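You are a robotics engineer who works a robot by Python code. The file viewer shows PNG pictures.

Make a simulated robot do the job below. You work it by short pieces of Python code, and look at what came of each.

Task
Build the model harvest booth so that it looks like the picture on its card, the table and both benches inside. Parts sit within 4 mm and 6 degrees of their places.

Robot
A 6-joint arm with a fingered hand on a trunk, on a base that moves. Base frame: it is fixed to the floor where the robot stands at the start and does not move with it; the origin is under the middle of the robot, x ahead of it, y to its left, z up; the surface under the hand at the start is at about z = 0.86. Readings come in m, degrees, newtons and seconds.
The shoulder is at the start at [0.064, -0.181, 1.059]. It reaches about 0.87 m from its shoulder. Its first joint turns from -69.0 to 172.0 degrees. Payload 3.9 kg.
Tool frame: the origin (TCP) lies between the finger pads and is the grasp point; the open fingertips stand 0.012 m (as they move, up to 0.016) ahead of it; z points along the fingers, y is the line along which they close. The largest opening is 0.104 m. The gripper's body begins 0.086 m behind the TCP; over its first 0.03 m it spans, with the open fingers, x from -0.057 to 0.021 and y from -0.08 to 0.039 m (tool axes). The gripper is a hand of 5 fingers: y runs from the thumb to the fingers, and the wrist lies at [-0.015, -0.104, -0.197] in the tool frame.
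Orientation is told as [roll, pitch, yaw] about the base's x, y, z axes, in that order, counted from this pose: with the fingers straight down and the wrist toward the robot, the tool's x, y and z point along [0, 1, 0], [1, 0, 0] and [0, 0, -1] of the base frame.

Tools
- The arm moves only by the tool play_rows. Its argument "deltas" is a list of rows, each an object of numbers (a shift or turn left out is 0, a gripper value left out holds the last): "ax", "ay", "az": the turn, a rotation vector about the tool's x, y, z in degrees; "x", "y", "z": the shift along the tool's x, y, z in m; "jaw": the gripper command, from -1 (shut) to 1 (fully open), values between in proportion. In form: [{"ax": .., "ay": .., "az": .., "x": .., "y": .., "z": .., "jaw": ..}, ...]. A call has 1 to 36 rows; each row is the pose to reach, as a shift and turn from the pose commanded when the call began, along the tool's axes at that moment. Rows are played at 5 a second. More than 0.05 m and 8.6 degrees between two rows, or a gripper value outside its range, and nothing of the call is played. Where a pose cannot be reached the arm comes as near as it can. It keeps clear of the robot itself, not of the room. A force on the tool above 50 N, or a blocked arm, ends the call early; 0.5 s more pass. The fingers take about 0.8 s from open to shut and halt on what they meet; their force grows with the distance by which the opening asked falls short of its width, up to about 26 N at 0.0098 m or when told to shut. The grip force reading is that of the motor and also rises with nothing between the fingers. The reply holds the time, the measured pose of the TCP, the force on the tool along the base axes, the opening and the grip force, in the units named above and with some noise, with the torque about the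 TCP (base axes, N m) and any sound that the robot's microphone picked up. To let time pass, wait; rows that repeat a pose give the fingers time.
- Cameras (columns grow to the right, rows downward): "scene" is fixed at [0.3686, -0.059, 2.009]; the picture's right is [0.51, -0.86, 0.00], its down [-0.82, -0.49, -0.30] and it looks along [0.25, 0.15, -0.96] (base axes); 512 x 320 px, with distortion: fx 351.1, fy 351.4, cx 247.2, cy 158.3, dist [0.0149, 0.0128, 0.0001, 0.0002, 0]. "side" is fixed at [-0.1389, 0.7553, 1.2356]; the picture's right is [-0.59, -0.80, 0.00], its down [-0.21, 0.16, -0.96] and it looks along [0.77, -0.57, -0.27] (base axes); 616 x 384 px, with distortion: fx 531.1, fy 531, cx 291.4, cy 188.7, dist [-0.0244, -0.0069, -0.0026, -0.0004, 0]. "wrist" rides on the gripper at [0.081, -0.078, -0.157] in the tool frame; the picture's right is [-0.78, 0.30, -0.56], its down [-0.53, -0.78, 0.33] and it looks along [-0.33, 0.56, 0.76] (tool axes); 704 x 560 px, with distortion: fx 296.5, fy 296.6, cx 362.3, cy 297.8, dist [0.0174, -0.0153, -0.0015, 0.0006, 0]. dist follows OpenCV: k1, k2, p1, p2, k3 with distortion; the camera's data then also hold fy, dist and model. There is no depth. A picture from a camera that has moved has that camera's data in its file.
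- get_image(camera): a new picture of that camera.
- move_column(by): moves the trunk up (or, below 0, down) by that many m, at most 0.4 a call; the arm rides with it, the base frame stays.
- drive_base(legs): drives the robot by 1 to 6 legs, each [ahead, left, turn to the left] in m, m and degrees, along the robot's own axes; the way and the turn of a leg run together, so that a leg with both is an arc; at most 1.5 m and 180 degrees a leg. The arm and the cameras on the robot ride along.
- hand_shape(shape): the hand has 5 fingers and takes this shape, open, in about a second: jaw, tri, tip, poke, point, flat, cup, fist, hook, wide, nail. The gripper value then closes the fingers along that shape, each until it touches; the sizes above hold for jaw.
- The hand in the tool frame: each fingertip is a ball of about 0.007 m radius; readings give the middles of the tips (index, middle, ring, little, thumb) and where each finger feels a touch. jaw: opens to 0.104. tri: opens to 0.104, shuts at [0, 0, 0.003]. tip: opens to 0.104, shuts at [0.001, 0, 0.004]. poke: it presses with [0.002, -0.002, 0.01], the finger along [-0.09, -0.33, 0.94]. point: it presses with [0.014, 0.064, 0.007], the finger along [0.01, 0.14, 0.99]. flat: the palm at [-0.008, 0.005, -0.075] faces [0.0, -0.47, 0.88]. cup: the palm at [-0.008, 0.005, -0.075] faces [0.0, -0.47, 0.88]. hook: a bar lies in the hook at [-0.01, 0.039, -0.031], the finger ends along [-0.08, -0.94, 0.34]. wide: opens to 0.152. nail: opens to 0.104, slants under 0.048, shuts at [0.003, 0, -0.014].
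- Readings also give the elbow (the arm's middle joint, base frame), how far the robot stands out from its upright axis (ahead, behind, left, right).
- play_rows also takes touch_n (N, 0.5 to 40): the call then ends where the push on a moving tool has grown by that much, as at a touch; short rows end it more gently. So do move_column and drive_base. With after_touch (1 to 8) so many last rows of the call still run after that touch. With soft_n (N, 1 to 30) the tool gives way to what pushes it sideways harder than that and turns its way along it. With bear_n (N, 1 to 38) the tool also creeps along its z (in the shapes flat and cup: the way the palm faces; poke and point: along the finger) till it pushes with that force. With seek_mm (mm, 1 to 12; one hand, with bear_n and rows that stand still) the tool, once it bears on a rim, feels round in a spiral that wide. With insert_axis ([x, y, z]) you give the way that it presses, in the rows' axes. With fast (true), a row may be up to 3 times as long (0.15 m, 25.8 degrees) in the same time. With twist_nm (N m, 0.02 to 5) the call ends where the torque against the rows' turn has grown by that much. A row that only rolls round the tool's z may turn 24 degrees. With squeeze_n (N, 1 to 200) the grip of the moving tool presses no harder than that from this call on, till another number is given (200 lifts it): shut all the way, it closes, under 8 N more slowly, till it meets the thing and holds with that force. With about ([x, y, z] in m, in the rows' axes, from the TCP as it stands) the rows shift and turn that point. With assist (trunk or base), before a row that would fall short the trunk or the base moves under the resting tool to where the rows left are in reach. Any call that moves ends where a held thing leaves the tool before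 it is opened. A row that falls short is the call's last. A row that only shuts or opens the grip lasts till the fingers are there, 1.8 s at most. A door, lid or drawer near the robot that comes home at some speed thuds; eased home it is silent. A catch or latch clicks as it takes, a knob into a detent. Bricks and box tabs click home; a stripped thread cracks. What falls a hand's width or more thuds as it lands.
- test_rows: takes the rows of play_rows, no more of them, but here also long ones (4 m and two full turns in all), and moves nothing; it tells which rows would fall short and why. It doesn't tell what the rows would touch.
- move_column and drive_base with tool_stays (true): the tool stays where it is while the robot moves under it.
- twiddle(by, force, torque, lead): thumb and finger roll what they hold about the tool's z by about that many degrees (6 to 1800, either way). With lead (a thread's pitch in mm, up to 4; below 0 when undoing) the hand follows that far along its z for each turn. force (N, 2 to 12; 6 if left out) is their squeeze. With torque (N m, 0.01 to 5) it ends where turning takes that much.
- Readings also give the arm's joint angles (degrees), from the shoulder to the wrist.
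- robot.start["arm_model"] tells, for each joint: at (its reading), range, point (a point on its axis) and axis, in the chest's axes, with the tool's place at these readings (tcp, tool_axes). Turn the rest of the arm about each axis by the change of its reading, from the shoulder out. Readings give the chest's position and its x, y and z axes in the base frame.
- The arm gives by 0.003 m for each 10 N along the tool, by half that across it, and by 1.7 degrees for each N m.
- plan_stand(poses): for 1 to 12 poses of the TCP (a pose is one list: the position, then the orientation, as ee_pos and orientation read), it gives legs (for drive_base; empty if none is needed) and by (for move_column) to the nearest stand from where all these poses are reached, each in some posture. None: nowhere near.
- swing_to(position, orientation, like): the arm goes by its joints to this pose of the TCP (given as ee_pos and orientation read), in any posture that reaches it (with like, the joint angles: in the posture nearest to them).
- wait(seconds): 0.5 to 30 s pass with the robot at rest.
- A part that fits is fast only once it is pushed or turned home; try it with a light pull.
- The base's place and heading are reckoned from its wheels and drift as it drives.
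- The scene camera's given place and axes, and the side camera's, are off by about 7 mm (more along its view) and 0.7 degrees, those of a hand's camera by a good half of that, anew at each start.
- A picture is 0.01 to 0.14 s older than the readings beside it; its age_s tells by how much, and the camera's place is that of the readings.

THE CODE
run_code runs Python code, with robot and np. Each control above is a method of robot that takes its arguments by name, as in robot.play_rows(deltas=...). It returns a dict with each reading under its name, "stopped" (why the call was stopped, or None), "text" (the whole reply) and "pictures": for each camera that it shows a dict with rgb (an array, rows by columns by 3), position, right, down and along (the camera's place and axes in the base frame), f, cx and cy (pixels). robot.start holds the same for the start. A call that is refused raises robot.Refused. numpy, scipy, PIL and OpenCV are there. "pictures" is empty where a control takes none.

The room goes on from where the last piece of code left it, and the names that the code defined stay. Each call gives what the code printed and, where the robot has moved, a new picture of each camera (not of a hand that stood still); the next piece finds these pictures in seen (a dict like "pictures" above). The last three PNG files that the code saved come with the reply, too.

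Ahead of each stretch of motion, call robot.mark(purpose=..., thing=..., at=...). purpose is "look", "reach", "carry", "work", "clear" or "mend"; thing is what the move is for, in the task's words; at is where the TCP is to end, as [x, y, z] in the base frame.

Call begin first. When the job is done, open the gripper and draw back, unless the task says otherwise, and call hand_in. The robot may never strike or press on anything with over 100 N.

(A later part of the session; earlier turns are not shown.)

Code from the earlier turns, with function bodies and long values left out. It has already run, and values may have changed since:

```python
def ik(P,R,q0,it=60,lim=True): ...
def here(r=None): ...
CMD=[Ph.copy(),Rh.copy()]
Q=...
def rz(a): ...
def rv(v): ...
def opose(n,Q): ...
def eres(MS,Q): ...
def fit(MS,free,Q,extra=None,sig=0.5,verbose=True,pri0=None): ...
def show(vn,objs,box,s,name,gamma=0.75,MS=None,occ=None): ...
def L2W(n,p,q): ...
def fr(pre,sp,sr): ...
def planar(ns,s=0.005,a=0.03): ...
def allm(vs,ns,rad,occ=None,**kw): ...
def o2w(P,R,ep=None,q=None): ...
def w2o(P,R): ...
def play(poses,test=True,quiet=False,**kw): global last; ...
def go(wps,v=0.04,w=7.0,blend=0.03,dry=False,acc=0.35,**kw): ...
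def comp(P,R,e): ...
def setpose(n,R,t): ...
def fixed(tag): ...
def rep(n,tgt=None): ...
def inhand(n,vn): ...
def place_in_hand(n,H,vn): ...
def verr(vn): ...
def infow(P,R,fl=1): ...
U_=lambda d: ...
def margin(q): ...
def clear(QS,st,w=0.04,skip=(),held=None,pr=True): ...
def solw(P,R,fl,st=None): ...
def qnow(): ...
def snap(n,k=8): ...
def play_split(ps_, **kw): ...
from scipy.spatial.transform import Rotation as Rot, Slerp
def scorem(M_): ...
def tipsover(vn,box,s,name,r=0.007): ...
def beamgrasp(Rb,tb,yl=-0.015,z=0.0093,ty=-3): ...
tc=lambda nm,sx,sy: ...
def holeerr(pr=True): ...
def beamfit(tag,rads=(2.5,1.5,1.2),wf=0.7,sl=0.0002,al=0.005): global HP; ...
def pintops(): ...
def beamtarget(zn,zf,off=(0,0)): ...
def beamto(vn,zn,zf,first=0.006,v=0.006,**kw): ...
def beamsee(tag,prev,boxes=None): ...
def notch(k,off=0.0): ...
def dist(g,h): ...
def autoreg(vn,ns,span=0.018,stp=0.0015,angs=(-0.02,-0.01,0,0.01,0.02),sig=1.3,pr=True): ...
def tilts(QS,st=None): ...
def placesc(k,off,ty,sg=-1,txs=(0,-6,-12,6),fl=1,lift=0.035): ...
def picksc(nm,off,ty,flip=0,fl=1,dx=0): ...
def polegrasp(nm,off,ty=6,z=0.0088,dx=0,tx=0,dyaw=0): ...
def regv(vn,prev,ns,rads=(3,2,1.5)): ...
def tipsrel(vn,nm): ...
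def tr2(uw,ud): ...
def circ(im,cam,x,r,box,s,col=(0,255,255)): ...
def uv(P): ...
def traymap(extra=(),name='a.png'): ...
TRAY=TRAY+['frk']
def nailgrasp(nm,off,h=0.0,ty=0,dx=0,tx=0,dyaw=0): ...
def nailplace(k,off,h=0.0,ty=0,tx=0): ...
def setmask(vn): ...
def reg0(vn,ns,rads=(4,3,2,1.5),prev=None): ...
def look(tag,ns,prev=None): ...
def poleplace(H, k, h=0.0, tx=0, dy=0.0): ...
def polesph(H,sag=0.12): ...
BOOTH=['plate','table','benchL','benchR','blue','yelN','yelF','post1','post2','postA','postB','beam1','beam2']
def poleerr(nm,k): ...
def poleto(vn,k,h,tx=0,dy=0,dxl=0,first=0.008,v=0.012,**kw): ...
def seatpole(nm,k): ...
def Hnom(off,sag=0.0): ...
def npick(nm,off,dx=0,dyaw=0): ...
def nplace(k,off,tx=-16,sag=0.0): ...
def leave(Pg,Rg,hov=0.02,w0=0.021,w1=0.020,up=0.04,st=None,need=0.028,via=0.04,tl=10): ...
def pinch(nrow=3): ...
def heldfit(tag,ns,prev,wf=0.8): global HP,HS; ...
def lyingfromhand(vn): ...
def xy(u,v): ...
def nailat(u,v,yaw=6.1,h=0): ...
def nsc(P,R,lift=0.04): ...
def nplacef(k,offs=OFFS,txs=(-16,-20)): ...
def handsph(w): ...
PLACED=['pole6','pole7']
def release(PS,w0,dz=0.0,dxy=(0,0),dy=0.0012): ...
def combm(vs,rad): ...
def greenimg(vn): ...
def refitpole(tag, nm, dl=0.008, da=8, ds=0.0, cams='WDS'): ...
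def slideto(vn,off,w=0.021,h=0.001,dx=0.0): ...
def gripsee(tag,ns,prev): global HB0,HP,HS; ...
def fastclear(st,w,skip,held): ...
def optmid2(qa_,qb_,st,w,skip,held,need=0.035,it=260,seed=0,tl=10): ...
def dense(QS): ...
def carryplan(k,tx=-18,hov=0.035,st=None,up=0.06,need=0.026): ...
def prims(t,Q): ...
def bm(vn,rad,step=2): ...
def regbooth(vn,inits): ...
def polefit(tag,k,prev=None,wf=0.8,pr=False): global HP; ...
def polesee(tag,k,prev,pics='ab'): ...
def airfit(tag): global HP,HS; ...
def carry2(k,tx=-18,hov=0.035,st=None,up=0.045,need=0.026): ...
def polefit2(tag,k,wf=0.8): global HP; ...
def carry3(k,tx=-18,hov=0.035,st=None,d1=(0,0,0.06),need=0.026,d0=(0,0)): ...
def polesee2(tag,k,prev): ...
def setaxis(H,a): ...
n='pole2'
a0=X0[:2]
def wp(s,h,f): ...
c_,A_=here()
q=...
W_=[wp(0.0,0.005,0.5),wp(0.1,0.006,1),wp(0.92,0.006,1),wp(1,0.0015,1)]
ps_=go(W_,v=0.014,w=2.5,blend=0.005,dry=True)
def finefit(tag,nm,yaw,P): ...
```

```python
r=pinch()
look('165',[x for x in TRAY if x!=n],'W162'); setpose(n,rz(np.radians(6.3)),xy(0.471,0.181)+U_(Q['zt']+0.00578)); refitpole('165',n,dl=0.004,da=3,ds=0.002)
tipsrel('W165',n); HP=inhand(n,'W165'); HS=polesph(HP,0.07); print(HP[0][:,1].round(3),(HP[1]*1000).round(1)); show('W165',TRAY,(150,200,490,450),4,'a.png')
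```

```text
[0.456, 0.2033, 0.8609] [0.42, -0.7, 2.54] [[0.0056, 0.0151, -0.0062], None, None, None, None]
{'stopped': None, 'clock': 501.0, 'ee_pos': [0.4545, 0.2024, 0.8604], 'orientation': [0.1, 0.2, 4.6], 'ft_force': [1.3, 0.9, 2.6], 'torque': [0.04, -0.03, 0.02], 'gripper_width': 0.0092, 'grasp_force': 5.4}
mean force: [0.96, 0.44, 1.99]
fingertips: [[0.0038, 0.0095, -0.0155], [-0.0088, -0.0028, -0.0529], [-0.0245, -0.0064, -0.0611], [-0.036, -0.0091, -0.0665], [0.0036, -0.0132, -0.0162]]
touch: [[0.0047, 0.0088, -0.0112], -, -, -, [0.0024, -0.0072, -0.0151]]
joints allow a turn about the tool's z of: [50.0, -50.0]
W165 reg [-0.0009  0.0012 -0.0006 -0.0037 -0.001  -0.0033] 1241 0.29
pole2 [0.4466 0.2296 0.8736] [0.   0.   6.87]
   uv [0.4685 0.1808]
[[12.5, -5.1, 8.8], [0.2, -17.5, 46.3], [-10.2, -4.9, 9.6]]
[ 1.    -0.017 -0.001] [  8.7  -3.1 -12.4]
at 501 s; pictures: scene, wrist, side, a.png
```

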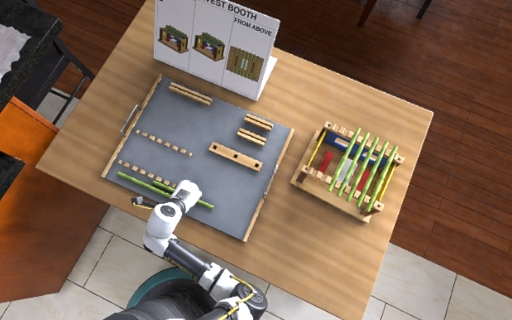

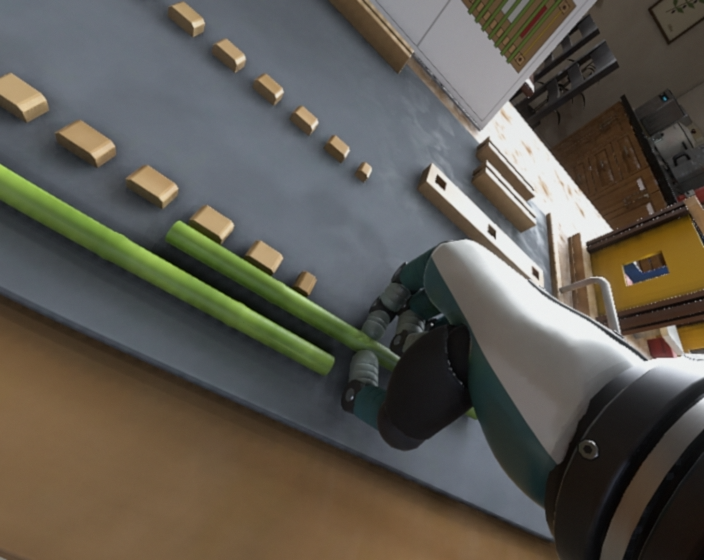

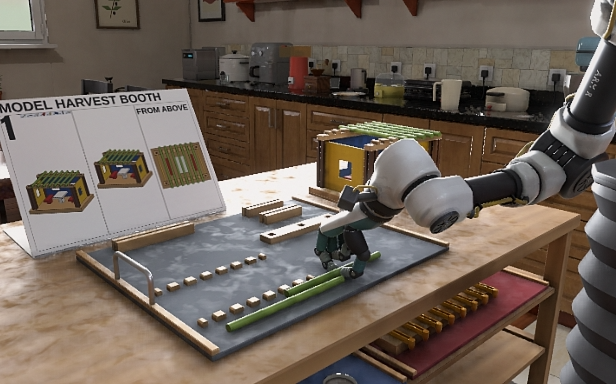

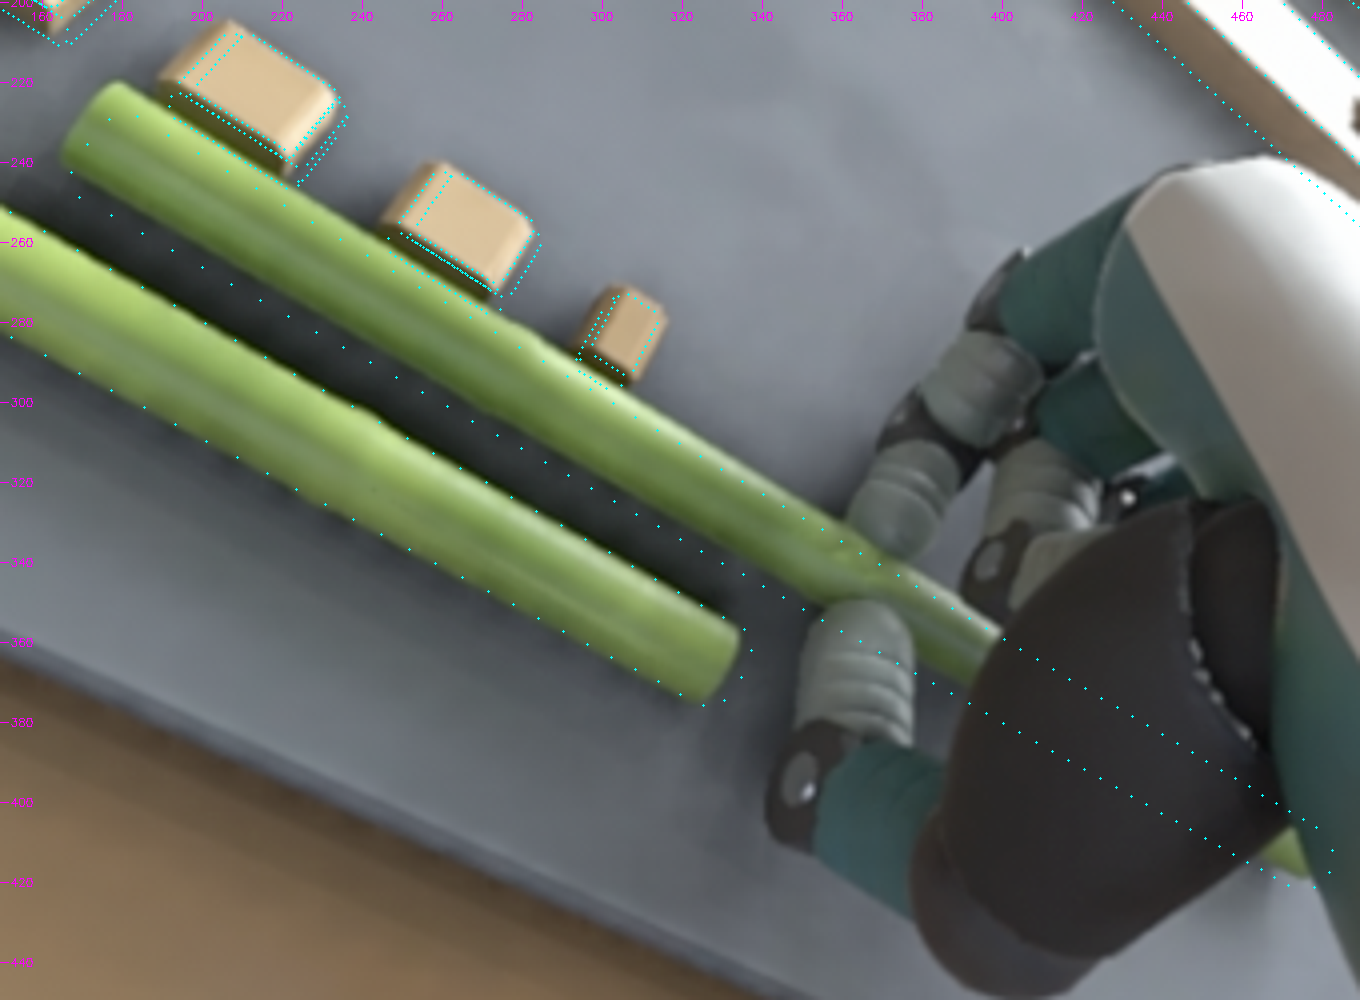

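```python
def regmulti(vn,ns,prev):
    x0=np.array([Q['%s:%d'%(prev,i)] for i in range(6)]); res_=[]
    for d in ([0,0],[0,-0.0015],[0,-0.003],[0.0015,-0.0015],[0,0.0015],[-0.0015,0]):
        for i in range(6): Q['%s:%d'%(vn,i)]=float(x0[i]+(d[i] if i<2 else 0))
        for rad in (2,1.5,1.2):
            M_=allm([vn],ns,rad,step=2); fit(M_,fr(vn+':',0.001,0.0015),Q,verbose=False)
        res_.append((scorem(allm([vn],ns,1.2,step=2)),[Q['%s:%d'%(vn,i)] for i in range(6)]))
    for s_,x in res_: print(round(s_),np.round(x,4))
    x=max(res_,key=lambda b:b[0])[1]
    for i in range(6): Q['%s:%d'%(vn,i)]=x[i]
regmulti('W165',[x for x in TRAY if x!=n],'W162')
finefit('165',n,6.5,xy(0.4708,0.182)); tipsrel('W165',n); HP=inhand(n,'W165'); HS=polesph(HP,0.07); print(HP[0][:,1].round(3),(HP[1]*1000).round(1)); show('W165',TRAY,(150,200,490,450),4,'a.png')
```

```text
361 [-0.0013  0.0004 -0.0017  0.0041 -0.0082 -0.0082]
580 [-0.0014 -0.0018 -0.0021  0.0034 -0.0081 -0.0024]
436 [-0.0014 -0.0045 -0.0007  0.0073 -0.0058  0.0015]
432 [ 0.0017 -0.0015 -0.0021  0.0055 -0.007  -0.0062]
307 [-0.0007 -0.0003 -0.0002  0.0072 -0.0045 -0.0018]
606 [-0.0009  0.0012 -0.0007 -0.0036 -0.0012 -0.0031]
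pole2 [0.4491 0.2279 0.8736] [0.  0.  6.7]
[0.4708 0.1789] [('W165', 62, 0.12), ('D165', 96, 0.43), ('S165', 58, 0.32)]
[[10.3, -3.1, 8.8], [-2.1, -15.5, 46.2], [-12.4, -3.0, 9.6]]
[ 1.    -0.014 -0.001] [  6.8  -0.8 -12.5]
at 501 s; pictures: a.png
```

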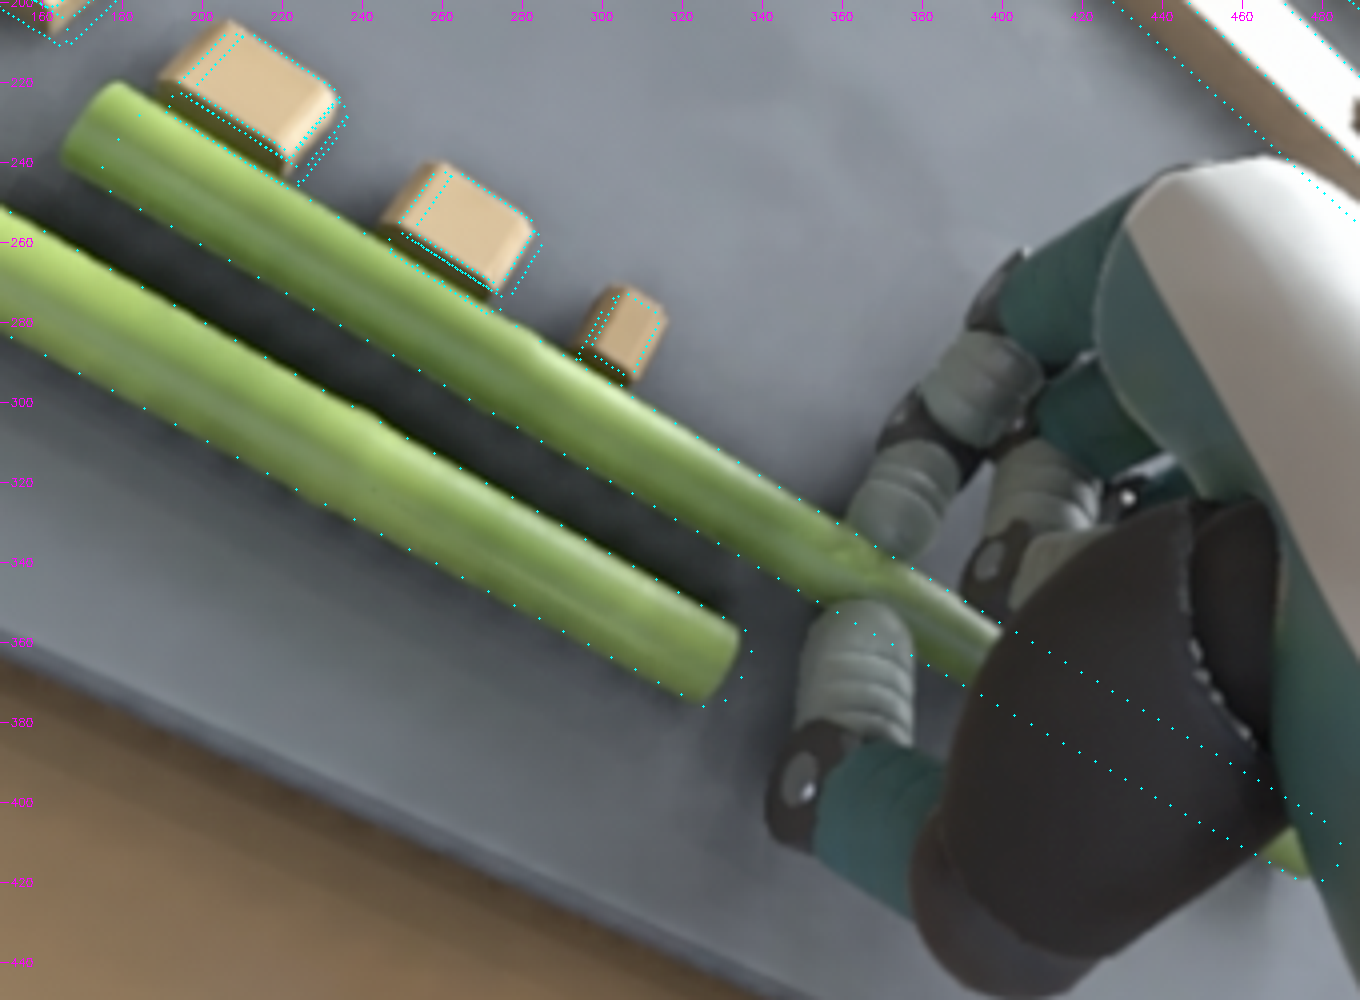

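```python
R_,t_=opose(n,Q); setpose(n,R_,t_+R_[:,1]*0.005)
for rad in (2,1.5,1.2):
    M_=allm(['W165'],[n],rad,step=1.0); fit(M_,planar([n],0.003,0.03),Q,verbose=False)
HP=inhand(n,'W165'); HS=polesph(HP,0.07); print(HP[0][:,1].round(3),(HP[1]*1000).round(1)); show('W165',[n],(150,200,290,300),8,'a.png')
QS,PS,cl,mm=carry3(5,-22,hov=0.03,d1=(0,0,0.05)); print(np.array(QS).round(0))
```

```text
[ 1.    -0.014 -0.001] [ 11.2  -0.9 -12.5]
q [  -4.   72.    0.   42.   28. -102.  117.] m 12 slack 0.023 elbow [ 0.44 -0.06  1.22] | q [ 12.  65.   0.  29.  12. -96. 113.] m 18 slack 0.008 elbow [ 0.43 -0.02  1.19]
  mid [ 0.648  0.027  7.09   1.922 21.999]
  clear {'thumb': (0.034, 'yelN', 33), 'fing': (0.026, 'pole5', 36), 'held': (0.015, 'beam1', 32)}
rows 23 margin 8 slack 0.023 elbow z 1.053 max dq 5 err 0.0000 end q [  -4.   72.    0.   42.   28. -102.  117.]
[ 0.  1.  3.  4.  5.  6.  5.  5.  4.  3.  2.  1.  1.  2.  4.  7. 10. 14. 18. 21. 22.]
[(0.012, 'pole1'), (0.029, 'combB'), (0.029, 'combB'), (0.035, 'combB'), (0.043, 'combA'), (0.029, 'combA'), (0.039, 'combA'), (0.051, 'frk'), (0.066, 'frk'), (0.085, 'frk'), (0.096, 'rackYN'), (0.107, 'rackYF'), (0.108, 'handleR'), (0.1, 'beam2'), (0.075, 'beam2'), (0.052, 'beam2'), (0.033, 'beam2'), (0.022, 'beam2'), (0.015, 'beam1'), (0.015, 'beam1'), (0.017, 'beam2')]
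[[ -24.   35.    0.  120.   -5.  -88.   84.]
 [ -24.   39.    0.  123.   -1.  -92.   88.]
 [ -22.   40.    0.  121.    2.  -94.   93.]
 [ -19.   42.    0.  118.    6.  -96.   98.]
 [ -17.   43.    0.  114.   10.  -97.  103.]
 [ -14.   46.    0.  110.   14.  -99.  107.]
 [ -10.   49.    0.  105.   18. -101.  111.]
 [  -7.   52.    0.  100.   22. -103.  113.]
 [  -4.   56.    0.   95.   26. -104.  115.]
 [  -1.   59.    0.   90.   29. -105.  115.]
 [   1.   62.    0.   85.   32. -106.  116.]
 [   3.   65.    0.   80.   33. -107.  116.]
 [   4.   67.    0.   75.   35. -107.  115.]
 [   4.   70.    0.   69.   35. -107.  115.]
 [   4.   71.    0.   64.   35. -106.  115.]
 [   3.   72.    0.   59.   34. -106.  115.]
 [   2.   73.    0.   54.   33. -105.  115.]
 [   0.   73.    0.   50.   32. -104.  116.]
 [  -2.   72.    0.   46.   30. -103.  117.]
 [  -3.   72.    0.   43.   29. -102.  117.]
 [  -4.   72.    0.   42.   28. -102.  117.]]
at 501 s; pictures: a.png
```

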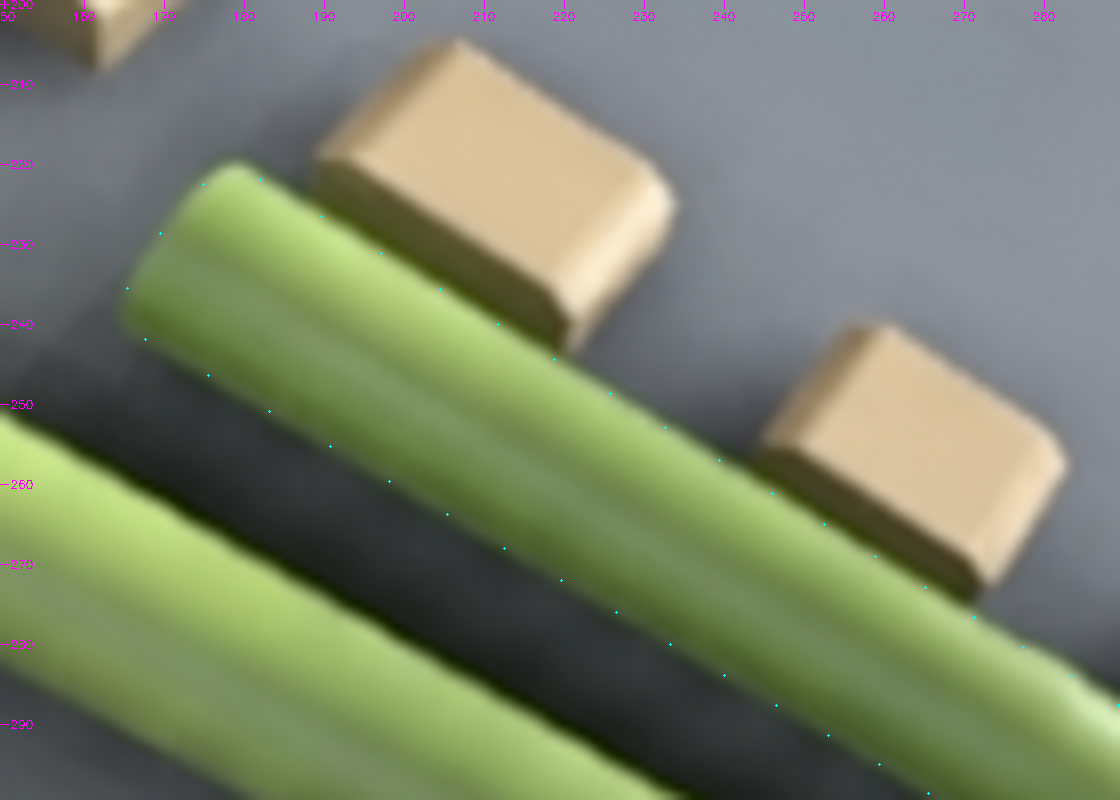

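```python
robot.mark(purpose='carry',thing='green pole to the sixth notch',at=list(map(float,w2o(*poleplace(HP,5,0,-22))[0])))
r=play_split(PS)
snap('W166'); fixed('166'); setmask('W166')
for i in range(6): Q['W166:%d'%i]=0.
place_in_hand(n,HP,'W166'); E13=[Q['E13'+c] for c in 'xya']
autoreg('W166',BOOTH+PLACED,span=0.012,angs=(-0.012,-0.006,0,0.006)); print(E13,[Q['E13'+c] for c in 'xya'])
regbooth('W166',[np.zeros(6),[0,0.0015,0,0,0,0],[0,-0.0015,0,0,0,0],[0.0015,0,0,0,0,0],[0,0,-0.001,0,0.004,0]])
place_in_hand(n,HP,'W166'); out=polefit2('166',5)
show('W166',BOOTH+PLACED+[n],(110,170,450,500),4,'a.png'); show('D166',[n,'beam1','beam2']+PLACED,(305,95,460,165),8,'b.png'); show('S166',[n,'beam1','beam2']+PLACED,(290,110,420,230),6,'c.png')
```

```text
{'stopped': None, 'clock': 506.4, 'ee_pos': [0.7567, -0.1649, 1.0321], 'orientation': [0.2, -22.2, -90.4], 'ft_force': [0.1, -0.3, 0.2], 'torque': [0.0, -0.02, -0.02], 'gripper_width': 0.0066, 'grasp_force': 4.2}
fingertips: [[0.0037, 0.0095, -0.0141], [-0.0075, -0.0024, -0.057], [-0.0255, -0.0053, -0.0645], [-0.0374, -0.0059, -0.0689], [0.0034, -0.0136, -0.0141]]
touch: [[0.004, 0.0037, -0.013], -, -, -, [0.0031, -0.007, -0.0132]]
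joints allow a turn about the tool's z of: [0.0, 0.0]
autoreg 1706 [ 8.6522 -0.     -0.003   0.    ] next [ 7.0371 -0.009  -0.003   0.006 ]
[3.525182328767337e-05, 0.023499567318722017, 0.02582620410398809] [3.525182328767418e-05, 0.020499567318722014, 0.02582620410398809]
    668 [ 0.0009 -0.0001 -0.0005  0.0012  0.0045  0.0006]
    668 [ 0.0009 -0.0001 -0.0005  0.0011  0.0045  0.0005]
    677 [ 0.0009 -0.0005 -0.0002  0.0026  0.0038 -0.0004]
    668 [ 0.0009 -0.0001 -0.0005  0.0011  0.0045  0.0005]
    668 [ 0.0009 -0.0001 -0.0005  0.0011  0.0045  0.0005]
33 [('W166', 26, 0.24), ('D166', 104, 0.3), ('S166', 93, 0.55)]
pole-seat back [ 6.1 -2.7 23.7] mid [ 6.2 -2.9 27.1] front [ 6.2 -3.1 30.4]
33 [('W166', 25, 0.22), ('D166', 104, 0.3), ('S166', 91, 0.54)]
pole-seat back [ 6.1 -2.6 23.8] mid [ 6.2 -2.9 27.1] front [ 6.2 -3.1 30.4]
33 [('W166', 29, 0.33), ('D166', 108, 0.36), ('S166', 91, 0.67)]
pole-seat back [ 6.1 -3.  30.1] mid [ 6.1 -3.5 27.9] front [ 6.1 -4.  25.7]
34 [('W166', 36, 0.39), ('D166', 108, 0.33), ('S166', 90, 0.64)]
pole-seat back [ 6.1 -2.4 30.3] mid [ 6.1 -3.6 27.9] front [ 6.2 -4.7 25.5]
[ 0.999 -0.015 -0.037] [ 11.2   0.1 -12.8]
at 506 s; pictures: scene, wrist, side, a.png, b.png, c.png
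```

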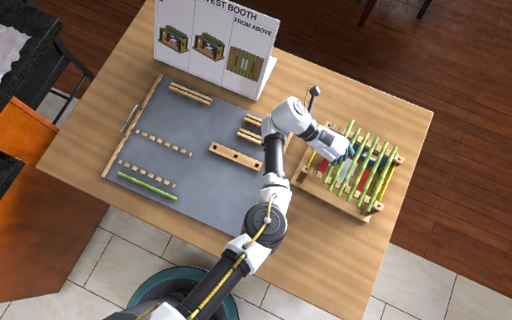

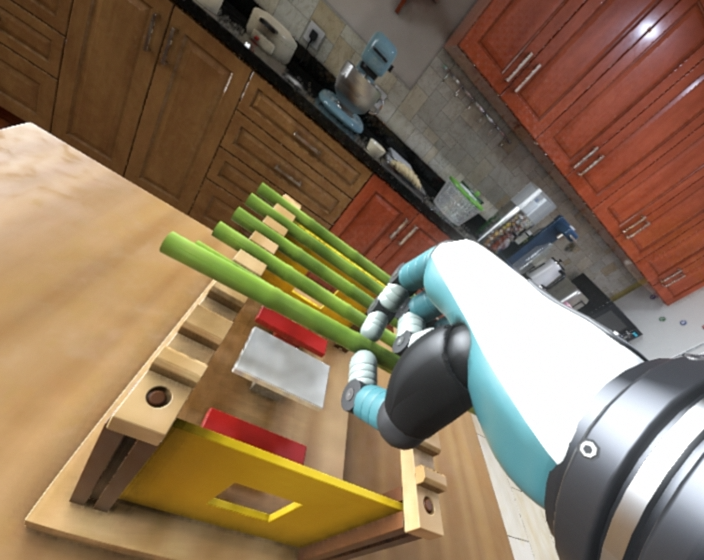

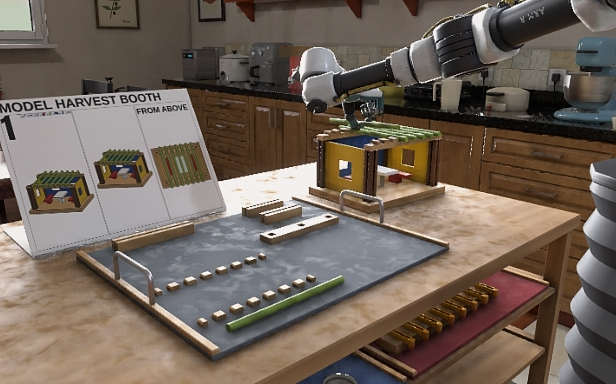

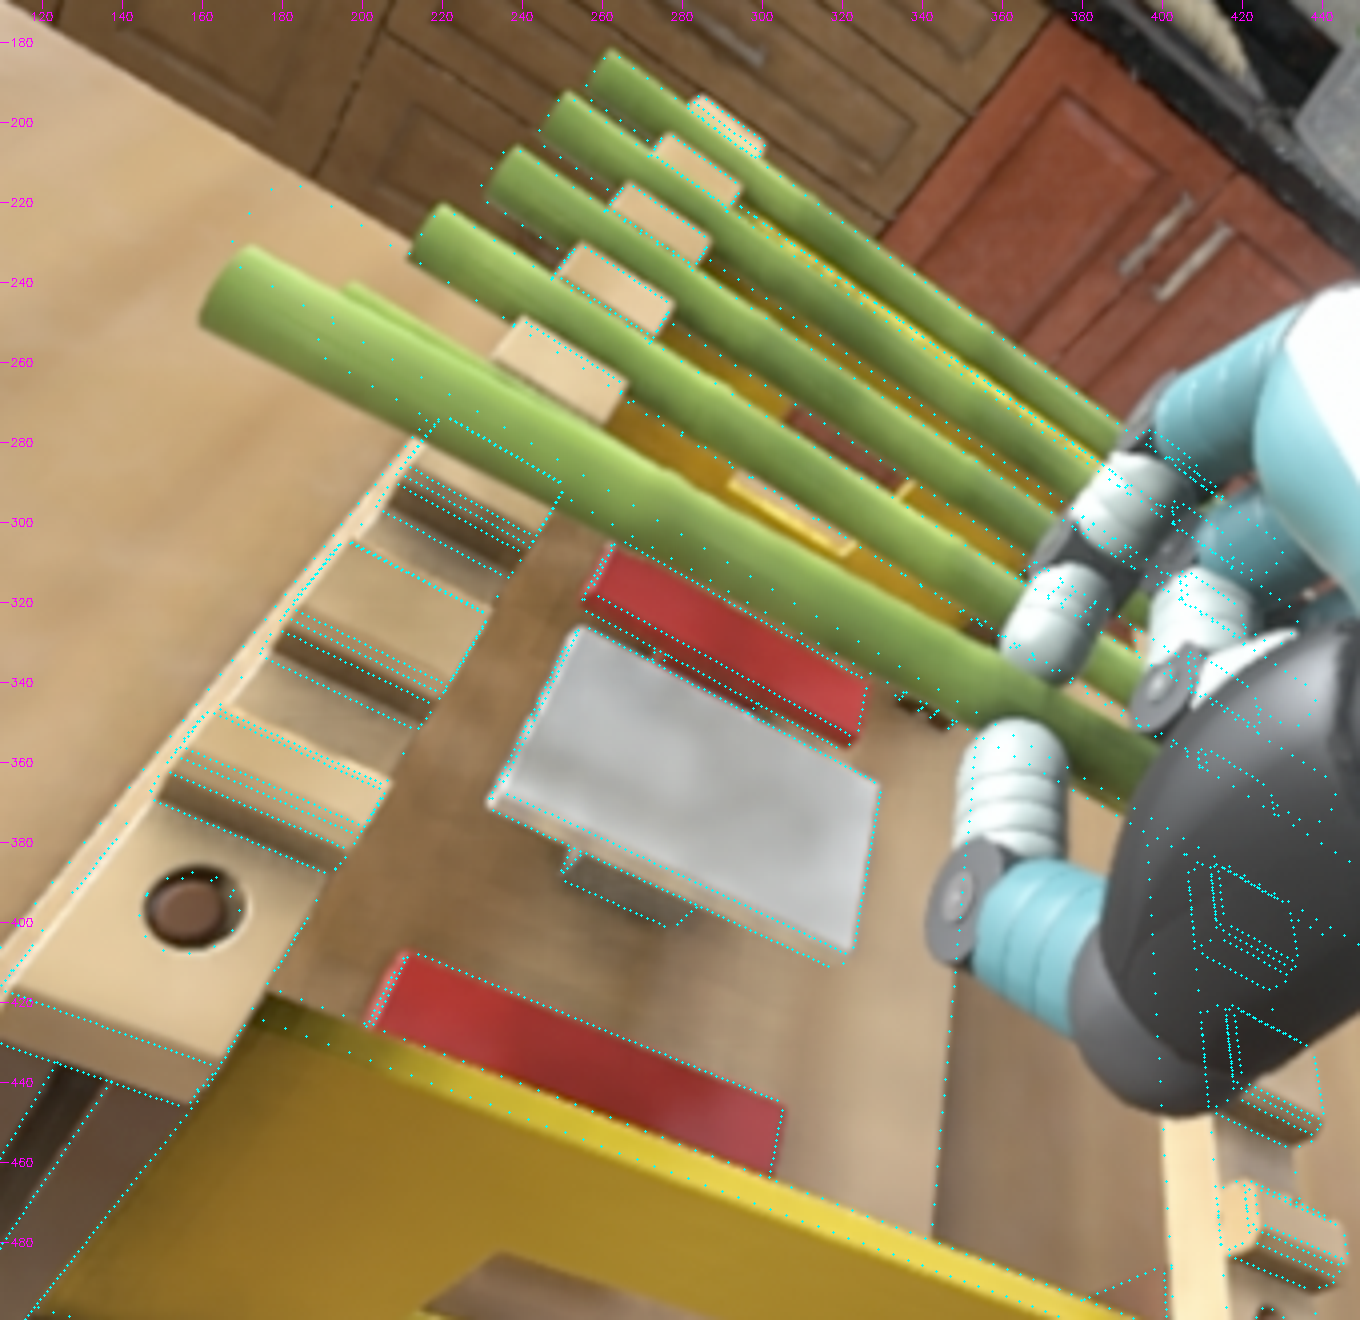

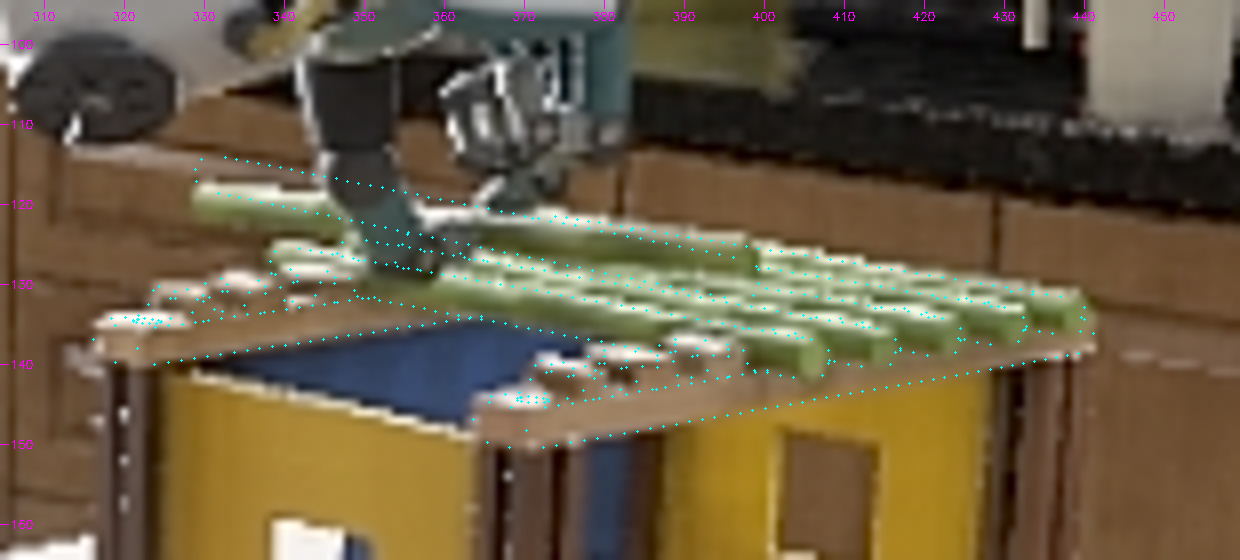

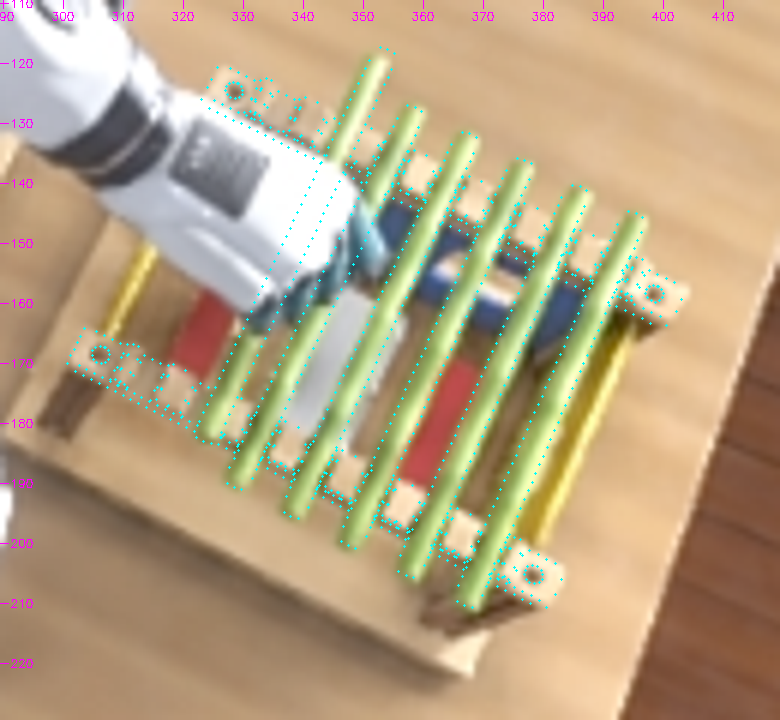

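```python
HP=(setaxis(HP,[0.999,-0.035,0.02])[0],np.array([0.0112,-0.0015,-0.0122])); place_in_hand(n,HP,'W166')
out=polefit2('166',5)
Rp_=rz(Q['plate.a']); b0={b:opose(b,Q) for b in ('beam1','beam2')}
for b in b0: print(b,(Rp_.T@(b0[b][1]-L2W('plate',(0,0,0),Q))*1000).round(1))
for rad in (2.5,1.5,1.2):
    M_=bm('W166',rad)+allm(['S159','S166'],['beam1','beam2'],1.0,step=1)
    fit(M_,{**planar(['beam1','beam2'],0.001,0.005),**fr('W166:',0.001,0.0015)},Q,verbose=False)
for b in b0: print(b,(Rp_.T@(opose(b,Q)[1]-L2W('plate',(0,0,0),Q))*1000).round(1))
print(np.round([Q['W166:%d'%i] for i in range(6)],4))
out=polefit2('166',5)
show('W166',BOOTH+PLACED+[n],(110,170,450,500),4,'a.png'); show('D166',[n,'beam1','beam2']+PLACED,(305,95,460,165),8,'b.png'); show('S166',[n,'beam1','beam2']+PLACED,(290,110,420,230),6,'c.png')
```

```text
63 [('W166', 63, 0.27), ('D166', 114, 0.47), ('S166', 93, 0.41)]
pole-seat back [ 6.  -1.1 22.5] mid [ 6.1 -2.  26.4] front [ 6.2 -3.  30.4]
63 [('W166', 63, 0.27), ('D166', 114, 0.47), ('S166', 93, 0.41)]
pole-seat back [ 6.  -1.1 22.5] mid [ 6.1 -2.  26.4] front [ 6.2 -3.  30.4]
63 [('W166', 63, 0.27), ('D166', 114, 0.47), ('S166', 93, 0.41)]
pole-seat back [ 6.  -1.1 22.5] mid [ 6.1 -2.  26.4] front [ 6.2 -3.  30.4]
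63 [('W166', 63, 0.27), ('D166', 114, 0.47), ('S166', 93, 0.41)]
pole-seat back [ 6.  -1.1 22.5] mid [ 6.1 -2.  26.4] front [ 6.2 -3.  30.4]
[ 0.998 -0.043  0.037] [ 11.1  -1.9 -12. ]
beam1 [ 80.1  -0.  120. ]
beam2 [-80.1   0.  120. ]
beam1 [ 79.7  -0.8 120. ]
beam2 [-79.6   0.2 120. ]
[ 0.0008 -0.0008 -0.0003  0.0028  0.0024 -0.0022]
63 [('W166', 62, 0.25), ('D166', 115, 0.55), ('S166', 92, 0.42)]
pole-seat back [ 5.8 -1.5 22.3] mid [ 5.9 -2.1 26.2] front [ 6.  -2.8 30.1]
63 [('W166', 62, 0.25), ('D166', 115, 0.55), ('S166', 92, 0.42)]
pole-seat back [ 5.8 -1.5 22.3] mid [ 5.9 -2.1 26.2] front [ 6.  -2.8 30.1]
63 [('W166', 62, 0.25), ('D166', 115, 0.55), ('S166', 92, 0.42)]
pole-seat back [ 5.8 -1.5 22.3] mid [ 5.9 -2.1 26.2] front [ 6.  -2.8 30.1]
63 [('W166', 64, 0.25), ('D166', 114, 0.53), ('S166', 93, 0.42)]
pole-seat back [ 5.8 -1.4 22.4] mid [ 5.9 -2.1 26.2] front [ 6.  -2.8 30. ]
[ 0.998 -0.042  0.038] [ 11.1  -2.  -12. ]
at 506 s; pictures: a.png, b.png, c.png
```

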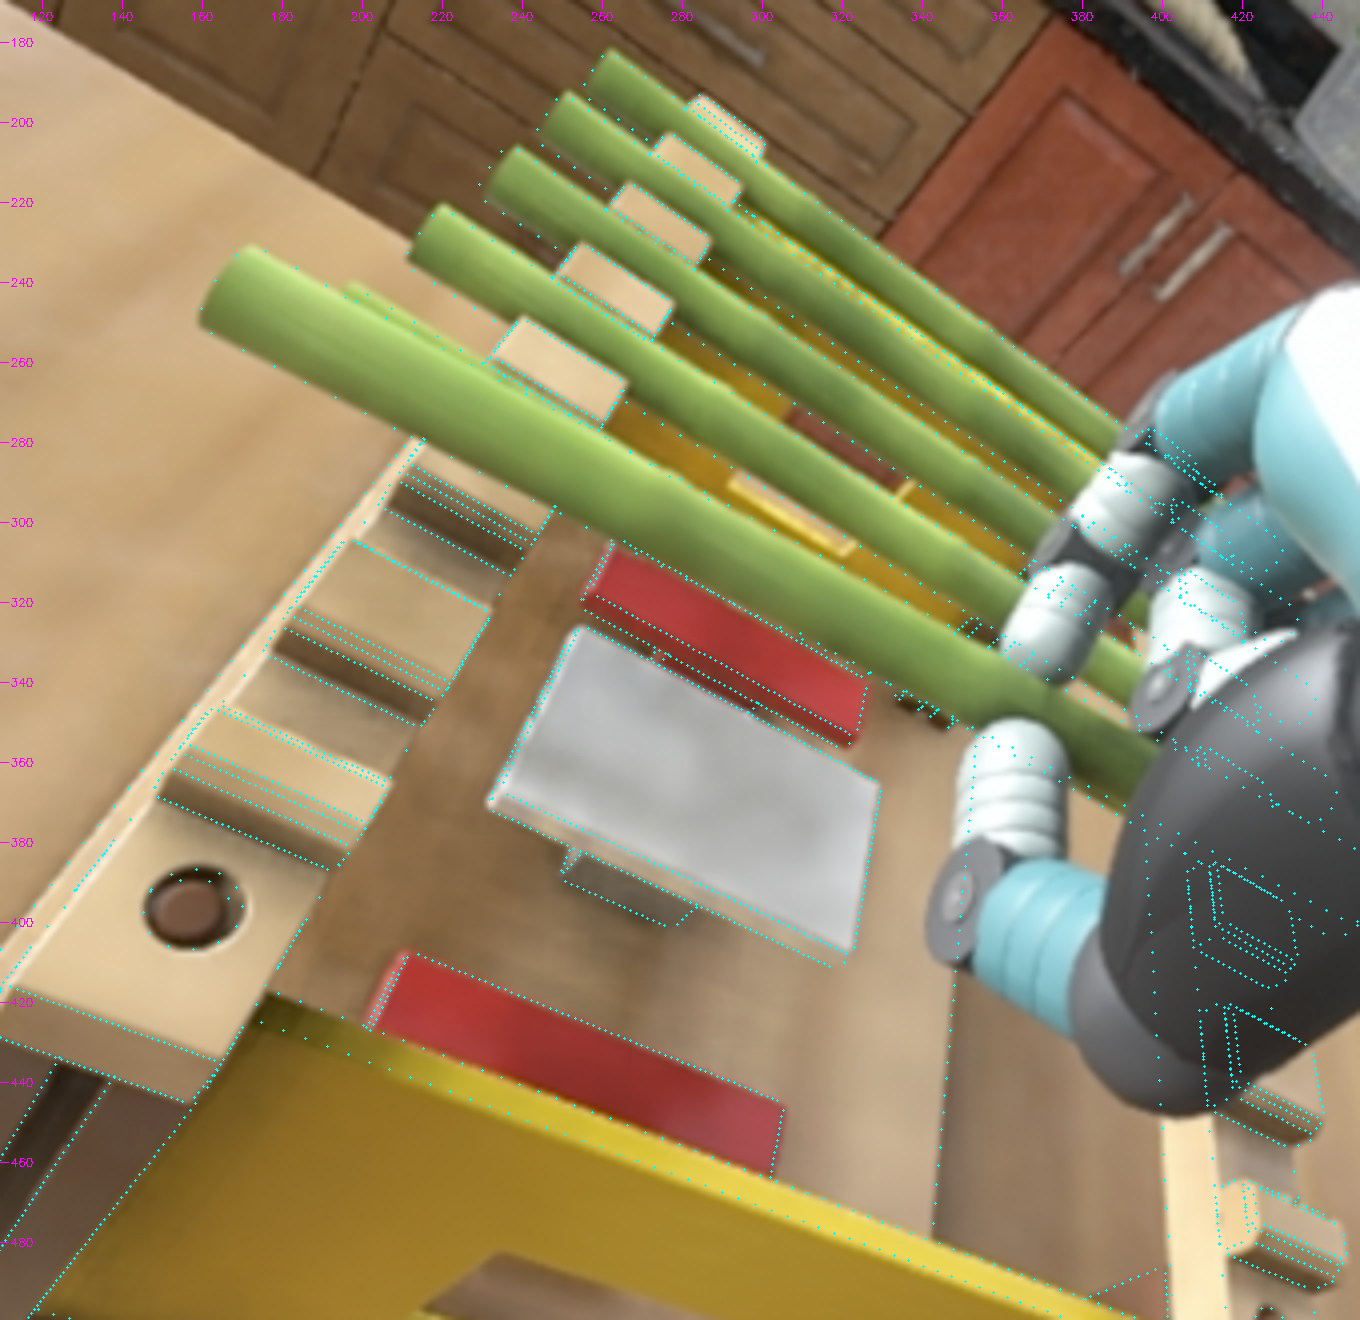

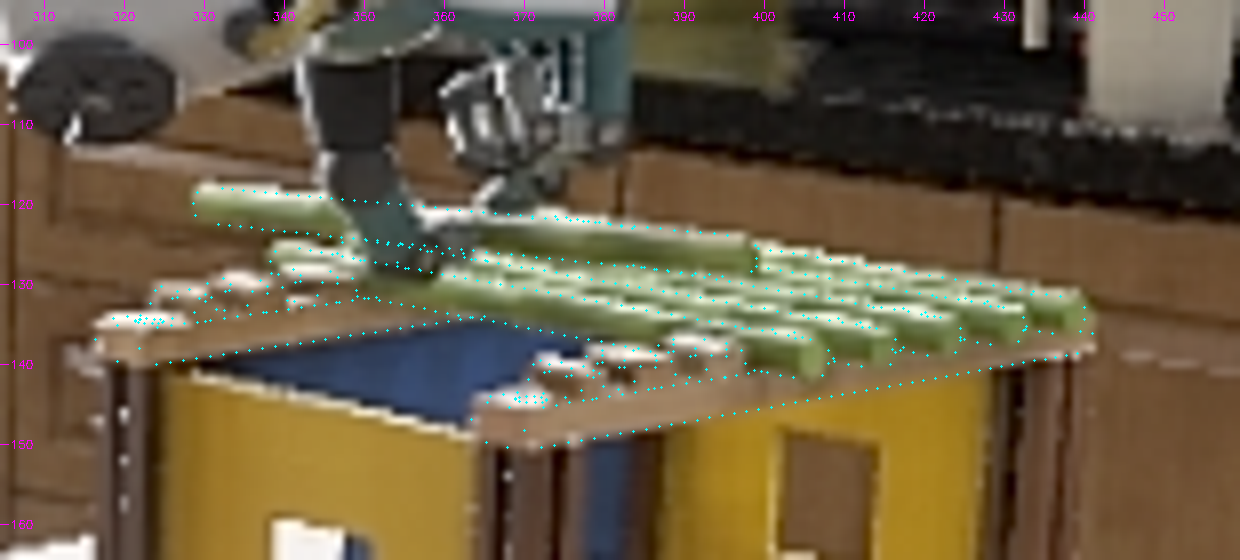

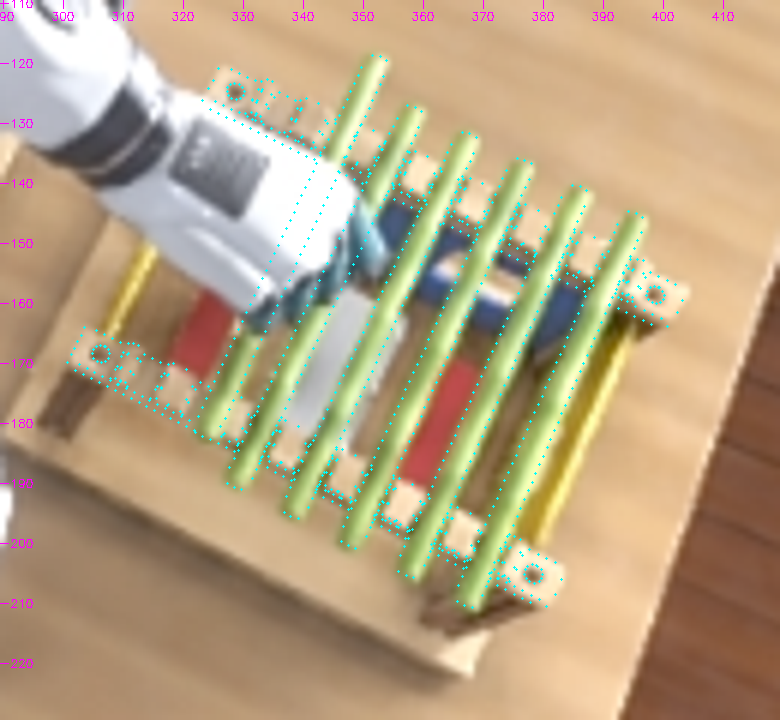

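```python
for tx in (-19,-22,-24):
    for h in (0.011,0.0015):
        Pt,Rt=poleplace(HP,5,h,tx); print(tx,h,infow(*comp(Pt,Rt,verr('W166')))); clear([solw(Pt,Rt,1)],here(),0.0195,skip=(n,))
print(qnow().round(0))
```

```text
-19 0.011 None
  clear {'thumb': (0.018, 'yelN', 0), 'fing': (0.008, 'pole5', 0), 'mid': (0.025, 'pole5', 0), 'ring': (0.027, 'pole5', 0)}
-19 0.0015 q [-25.  79.   0.  53.  51. -97. 132.] m 17 slack 0.043 elbow [ 0.44 -0.09  1.25]
  clear {'thumb': (0.01, 'yelN', 0), 'fing': (0.001, 'pole5', 0), 'mid': (0.015, 'pole5', 0), 'ring': (0.017, 'pole5', 0)}
-22 0.011 q [ -19.   76.    0.   52.   43. -101.  130.] m 13 slack 0.040 elbow [ 0.44 -0.08  1.24]
  clear {'thumb': (0.016, 'yelN', 0), 'fing': (0.009, 'pole5', 0), 'mid': (0.026, 'pole5', 0), 'ring': (0.028, 'pole5', 0)}
-22 0.0015 q [ -12.   72.    0.   48.   35. -101.  127.] m 13 slack 0.033 elbow [ 0.43 -0.08  1.22]
  clear {'thumb': (0.009, 'yelN', 0), 'fing': (0.002, 'pole5', 0), 'mid': (0.017, 'pole5', 0), 'ring': (0.019, 'pole5', 0)}
-24 0.011 q [ -11.   72.    0.   48.   33. -103.  126.] m 11 slack 0.034 elbow [ 0.43 -0.08  1.22]
  clear {'thumb': (0.015, 'yelN', 0), 'fing': (0.01, 'pole5', 0), 'mid': (0.027, 'pole5', 0), 'ring': (0.029, 'pole5', 0)}
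-24 0.0015 q [  -6.   69.    0.   45.   27. -102.  124.] m 12 slack 0.028 elbow [ 0.43 -0.07  1.2 ]
  clear {'thumb': (0.009, 'yelN', 0), 'fing': (0.003, 'pole5', 0), 'mid': (0.017, 'pole5', 0), 'ring': (0.019, 'pole5', 0)}
[  -7.   73.    0.   45.   32. -103.  120.]
at 506 s; pictures: none, as the robot has not moved
```

```python
def poleto2(vn,k,h,tx,sag=0.0,dy=0,dxl=0,yaw=0.0,first=0.008,v=0.012,dry=False,**kw):
    # like poleto, but leaves the back end lower by the angle sag and turns by yaw (rad) about the pole's middle
    Pt,Rt=poleplace(HP,k,h,tx,dy); c=Pt+Rt@HP[1]; Rs=rz(yaw)@rv(rz(Q['plate.a'])[:,1]*sag); Pt,Rt=c+Rs@(Pt-c),Rs@Rt
    cl=clear([solw(Pt,Rt,1)],here(),0.0195,skip=(n,))
    Pt,Rt=comp(Pt,Rt,verr(vn)); Pt=Pt+rz(Q['plate.a'])[:,0]*dxl; pc,Rc=o2w(*CMD)
    print('move',np.round((Pt-pc)*1000,2),np.degrees(Rot.from_matrix(Rt@Rc.T).as_rotvec()).round(2))
    return go(([(Pt+U_(first),Rt)] if first else [])+[(Pt,Rt)],v=v,w=2,blend=0.005,dry=dry,**kw)
ps_=poleto2('W166',5,0.012,-24,sag=0.014,dy=-0.0003,dxl=0.0012,dry=True)
r=play(ps_)
out=polesee2('167',5,'W166')
```

```text
clear {'thumb': (0.017, 'yelN', 0), 'fing': (0.01, 'pole5', 0), 'mid': (0.028, 'pole5', 0), 'ring': (0.03, 'pole5', 0)}
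move [ -4.43   1.37 -14.35] [-1.93 -2.01 -0.44]
rows 4 margin 12 slack 0.029 elbow z 1.213 max dq 3 err 0.0000 end q [  -7.   71.    0.   45.   28. -103.  123.]
{'stopped': None, 'clock': 507.7, 'ee_pos': [0.7532, -0.1614, 1.0188], 'orientation': [2.3, -23.6, -91.9], 'ft_force': [0.1, -0.1, -0.3], 'torque': [0.0, 0.0, -0.03], 'gripper_width': 0.0066, 'grasp_force': 4.9}
fingertips: [[0.0037, 0.0095, -0.0141], [-0.0075, -0.0024, -0.057], [-0.0255, -0.0053, -0.0645], [-0.0374, -0.0059, -0.0689], [0.0034, -0.0136, -0.0141]]
touch: [[0.0041, 0.0039, -0.0133], -, -, -, [0.0031, -0.0069, -0.0137]]
joints allow a turn about the tool's z of: [0.0, 0.0]
W167 721 reg [ 0.0019 -0.0012 -0.      0.0027  0.0032 -0.0024] [('W167', 63, 0.22), ('D167', 87, 0.54)] axis in hand [ 0.998 -0.043  0.034] [ 11.   -2.  -12.1]
pole-seat back [ 1.1 -0.6 10.9] mid [ 1.1 -0.6 12. ] front [ 1.1 -0.6 13.1]
63 [('W167', 63, 0.21), ('D167', 100, 0.68), ('S167', 85, 0.36)]
pole-seat back [ 1.  -0.1 11.3] mid [ 1.  -0.6 12. ] front [ 1.  -1.1 12.7]
63 [('W167', 63, 0.21), ('D167', 101, 0.71), ('S167', 84, 0.35)]
pole-seat back [ 1.  -0.2 11.2] mid [ 1.  -0.6 12. ] front [ 1.  -1.  12.8]
63 [('W167', 63, 0.22), ('D167', 101, 0.74), ('S167', 85, 0.36)]
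pole-seat back [ 1.  -0.1 11.3] mid [ 1.  -0.6 12. ] front [ 1.  -1.  12.7]
63 [('W167', 63, 0.2), ('D167', 101, 0.61), ('S167', 86, 0.37)]
pole-seat back [ 1.  -0.3 11.2] mid [ 1.  -0.6 12. ] front [ 1.  -0.9 12.8]
[ 0.999 -0.045  0.03 ] [ 10.9  -2.1 -12.1]
at 508 s; pictures: scene, wrist, side, a.png, b.png, c.png
```

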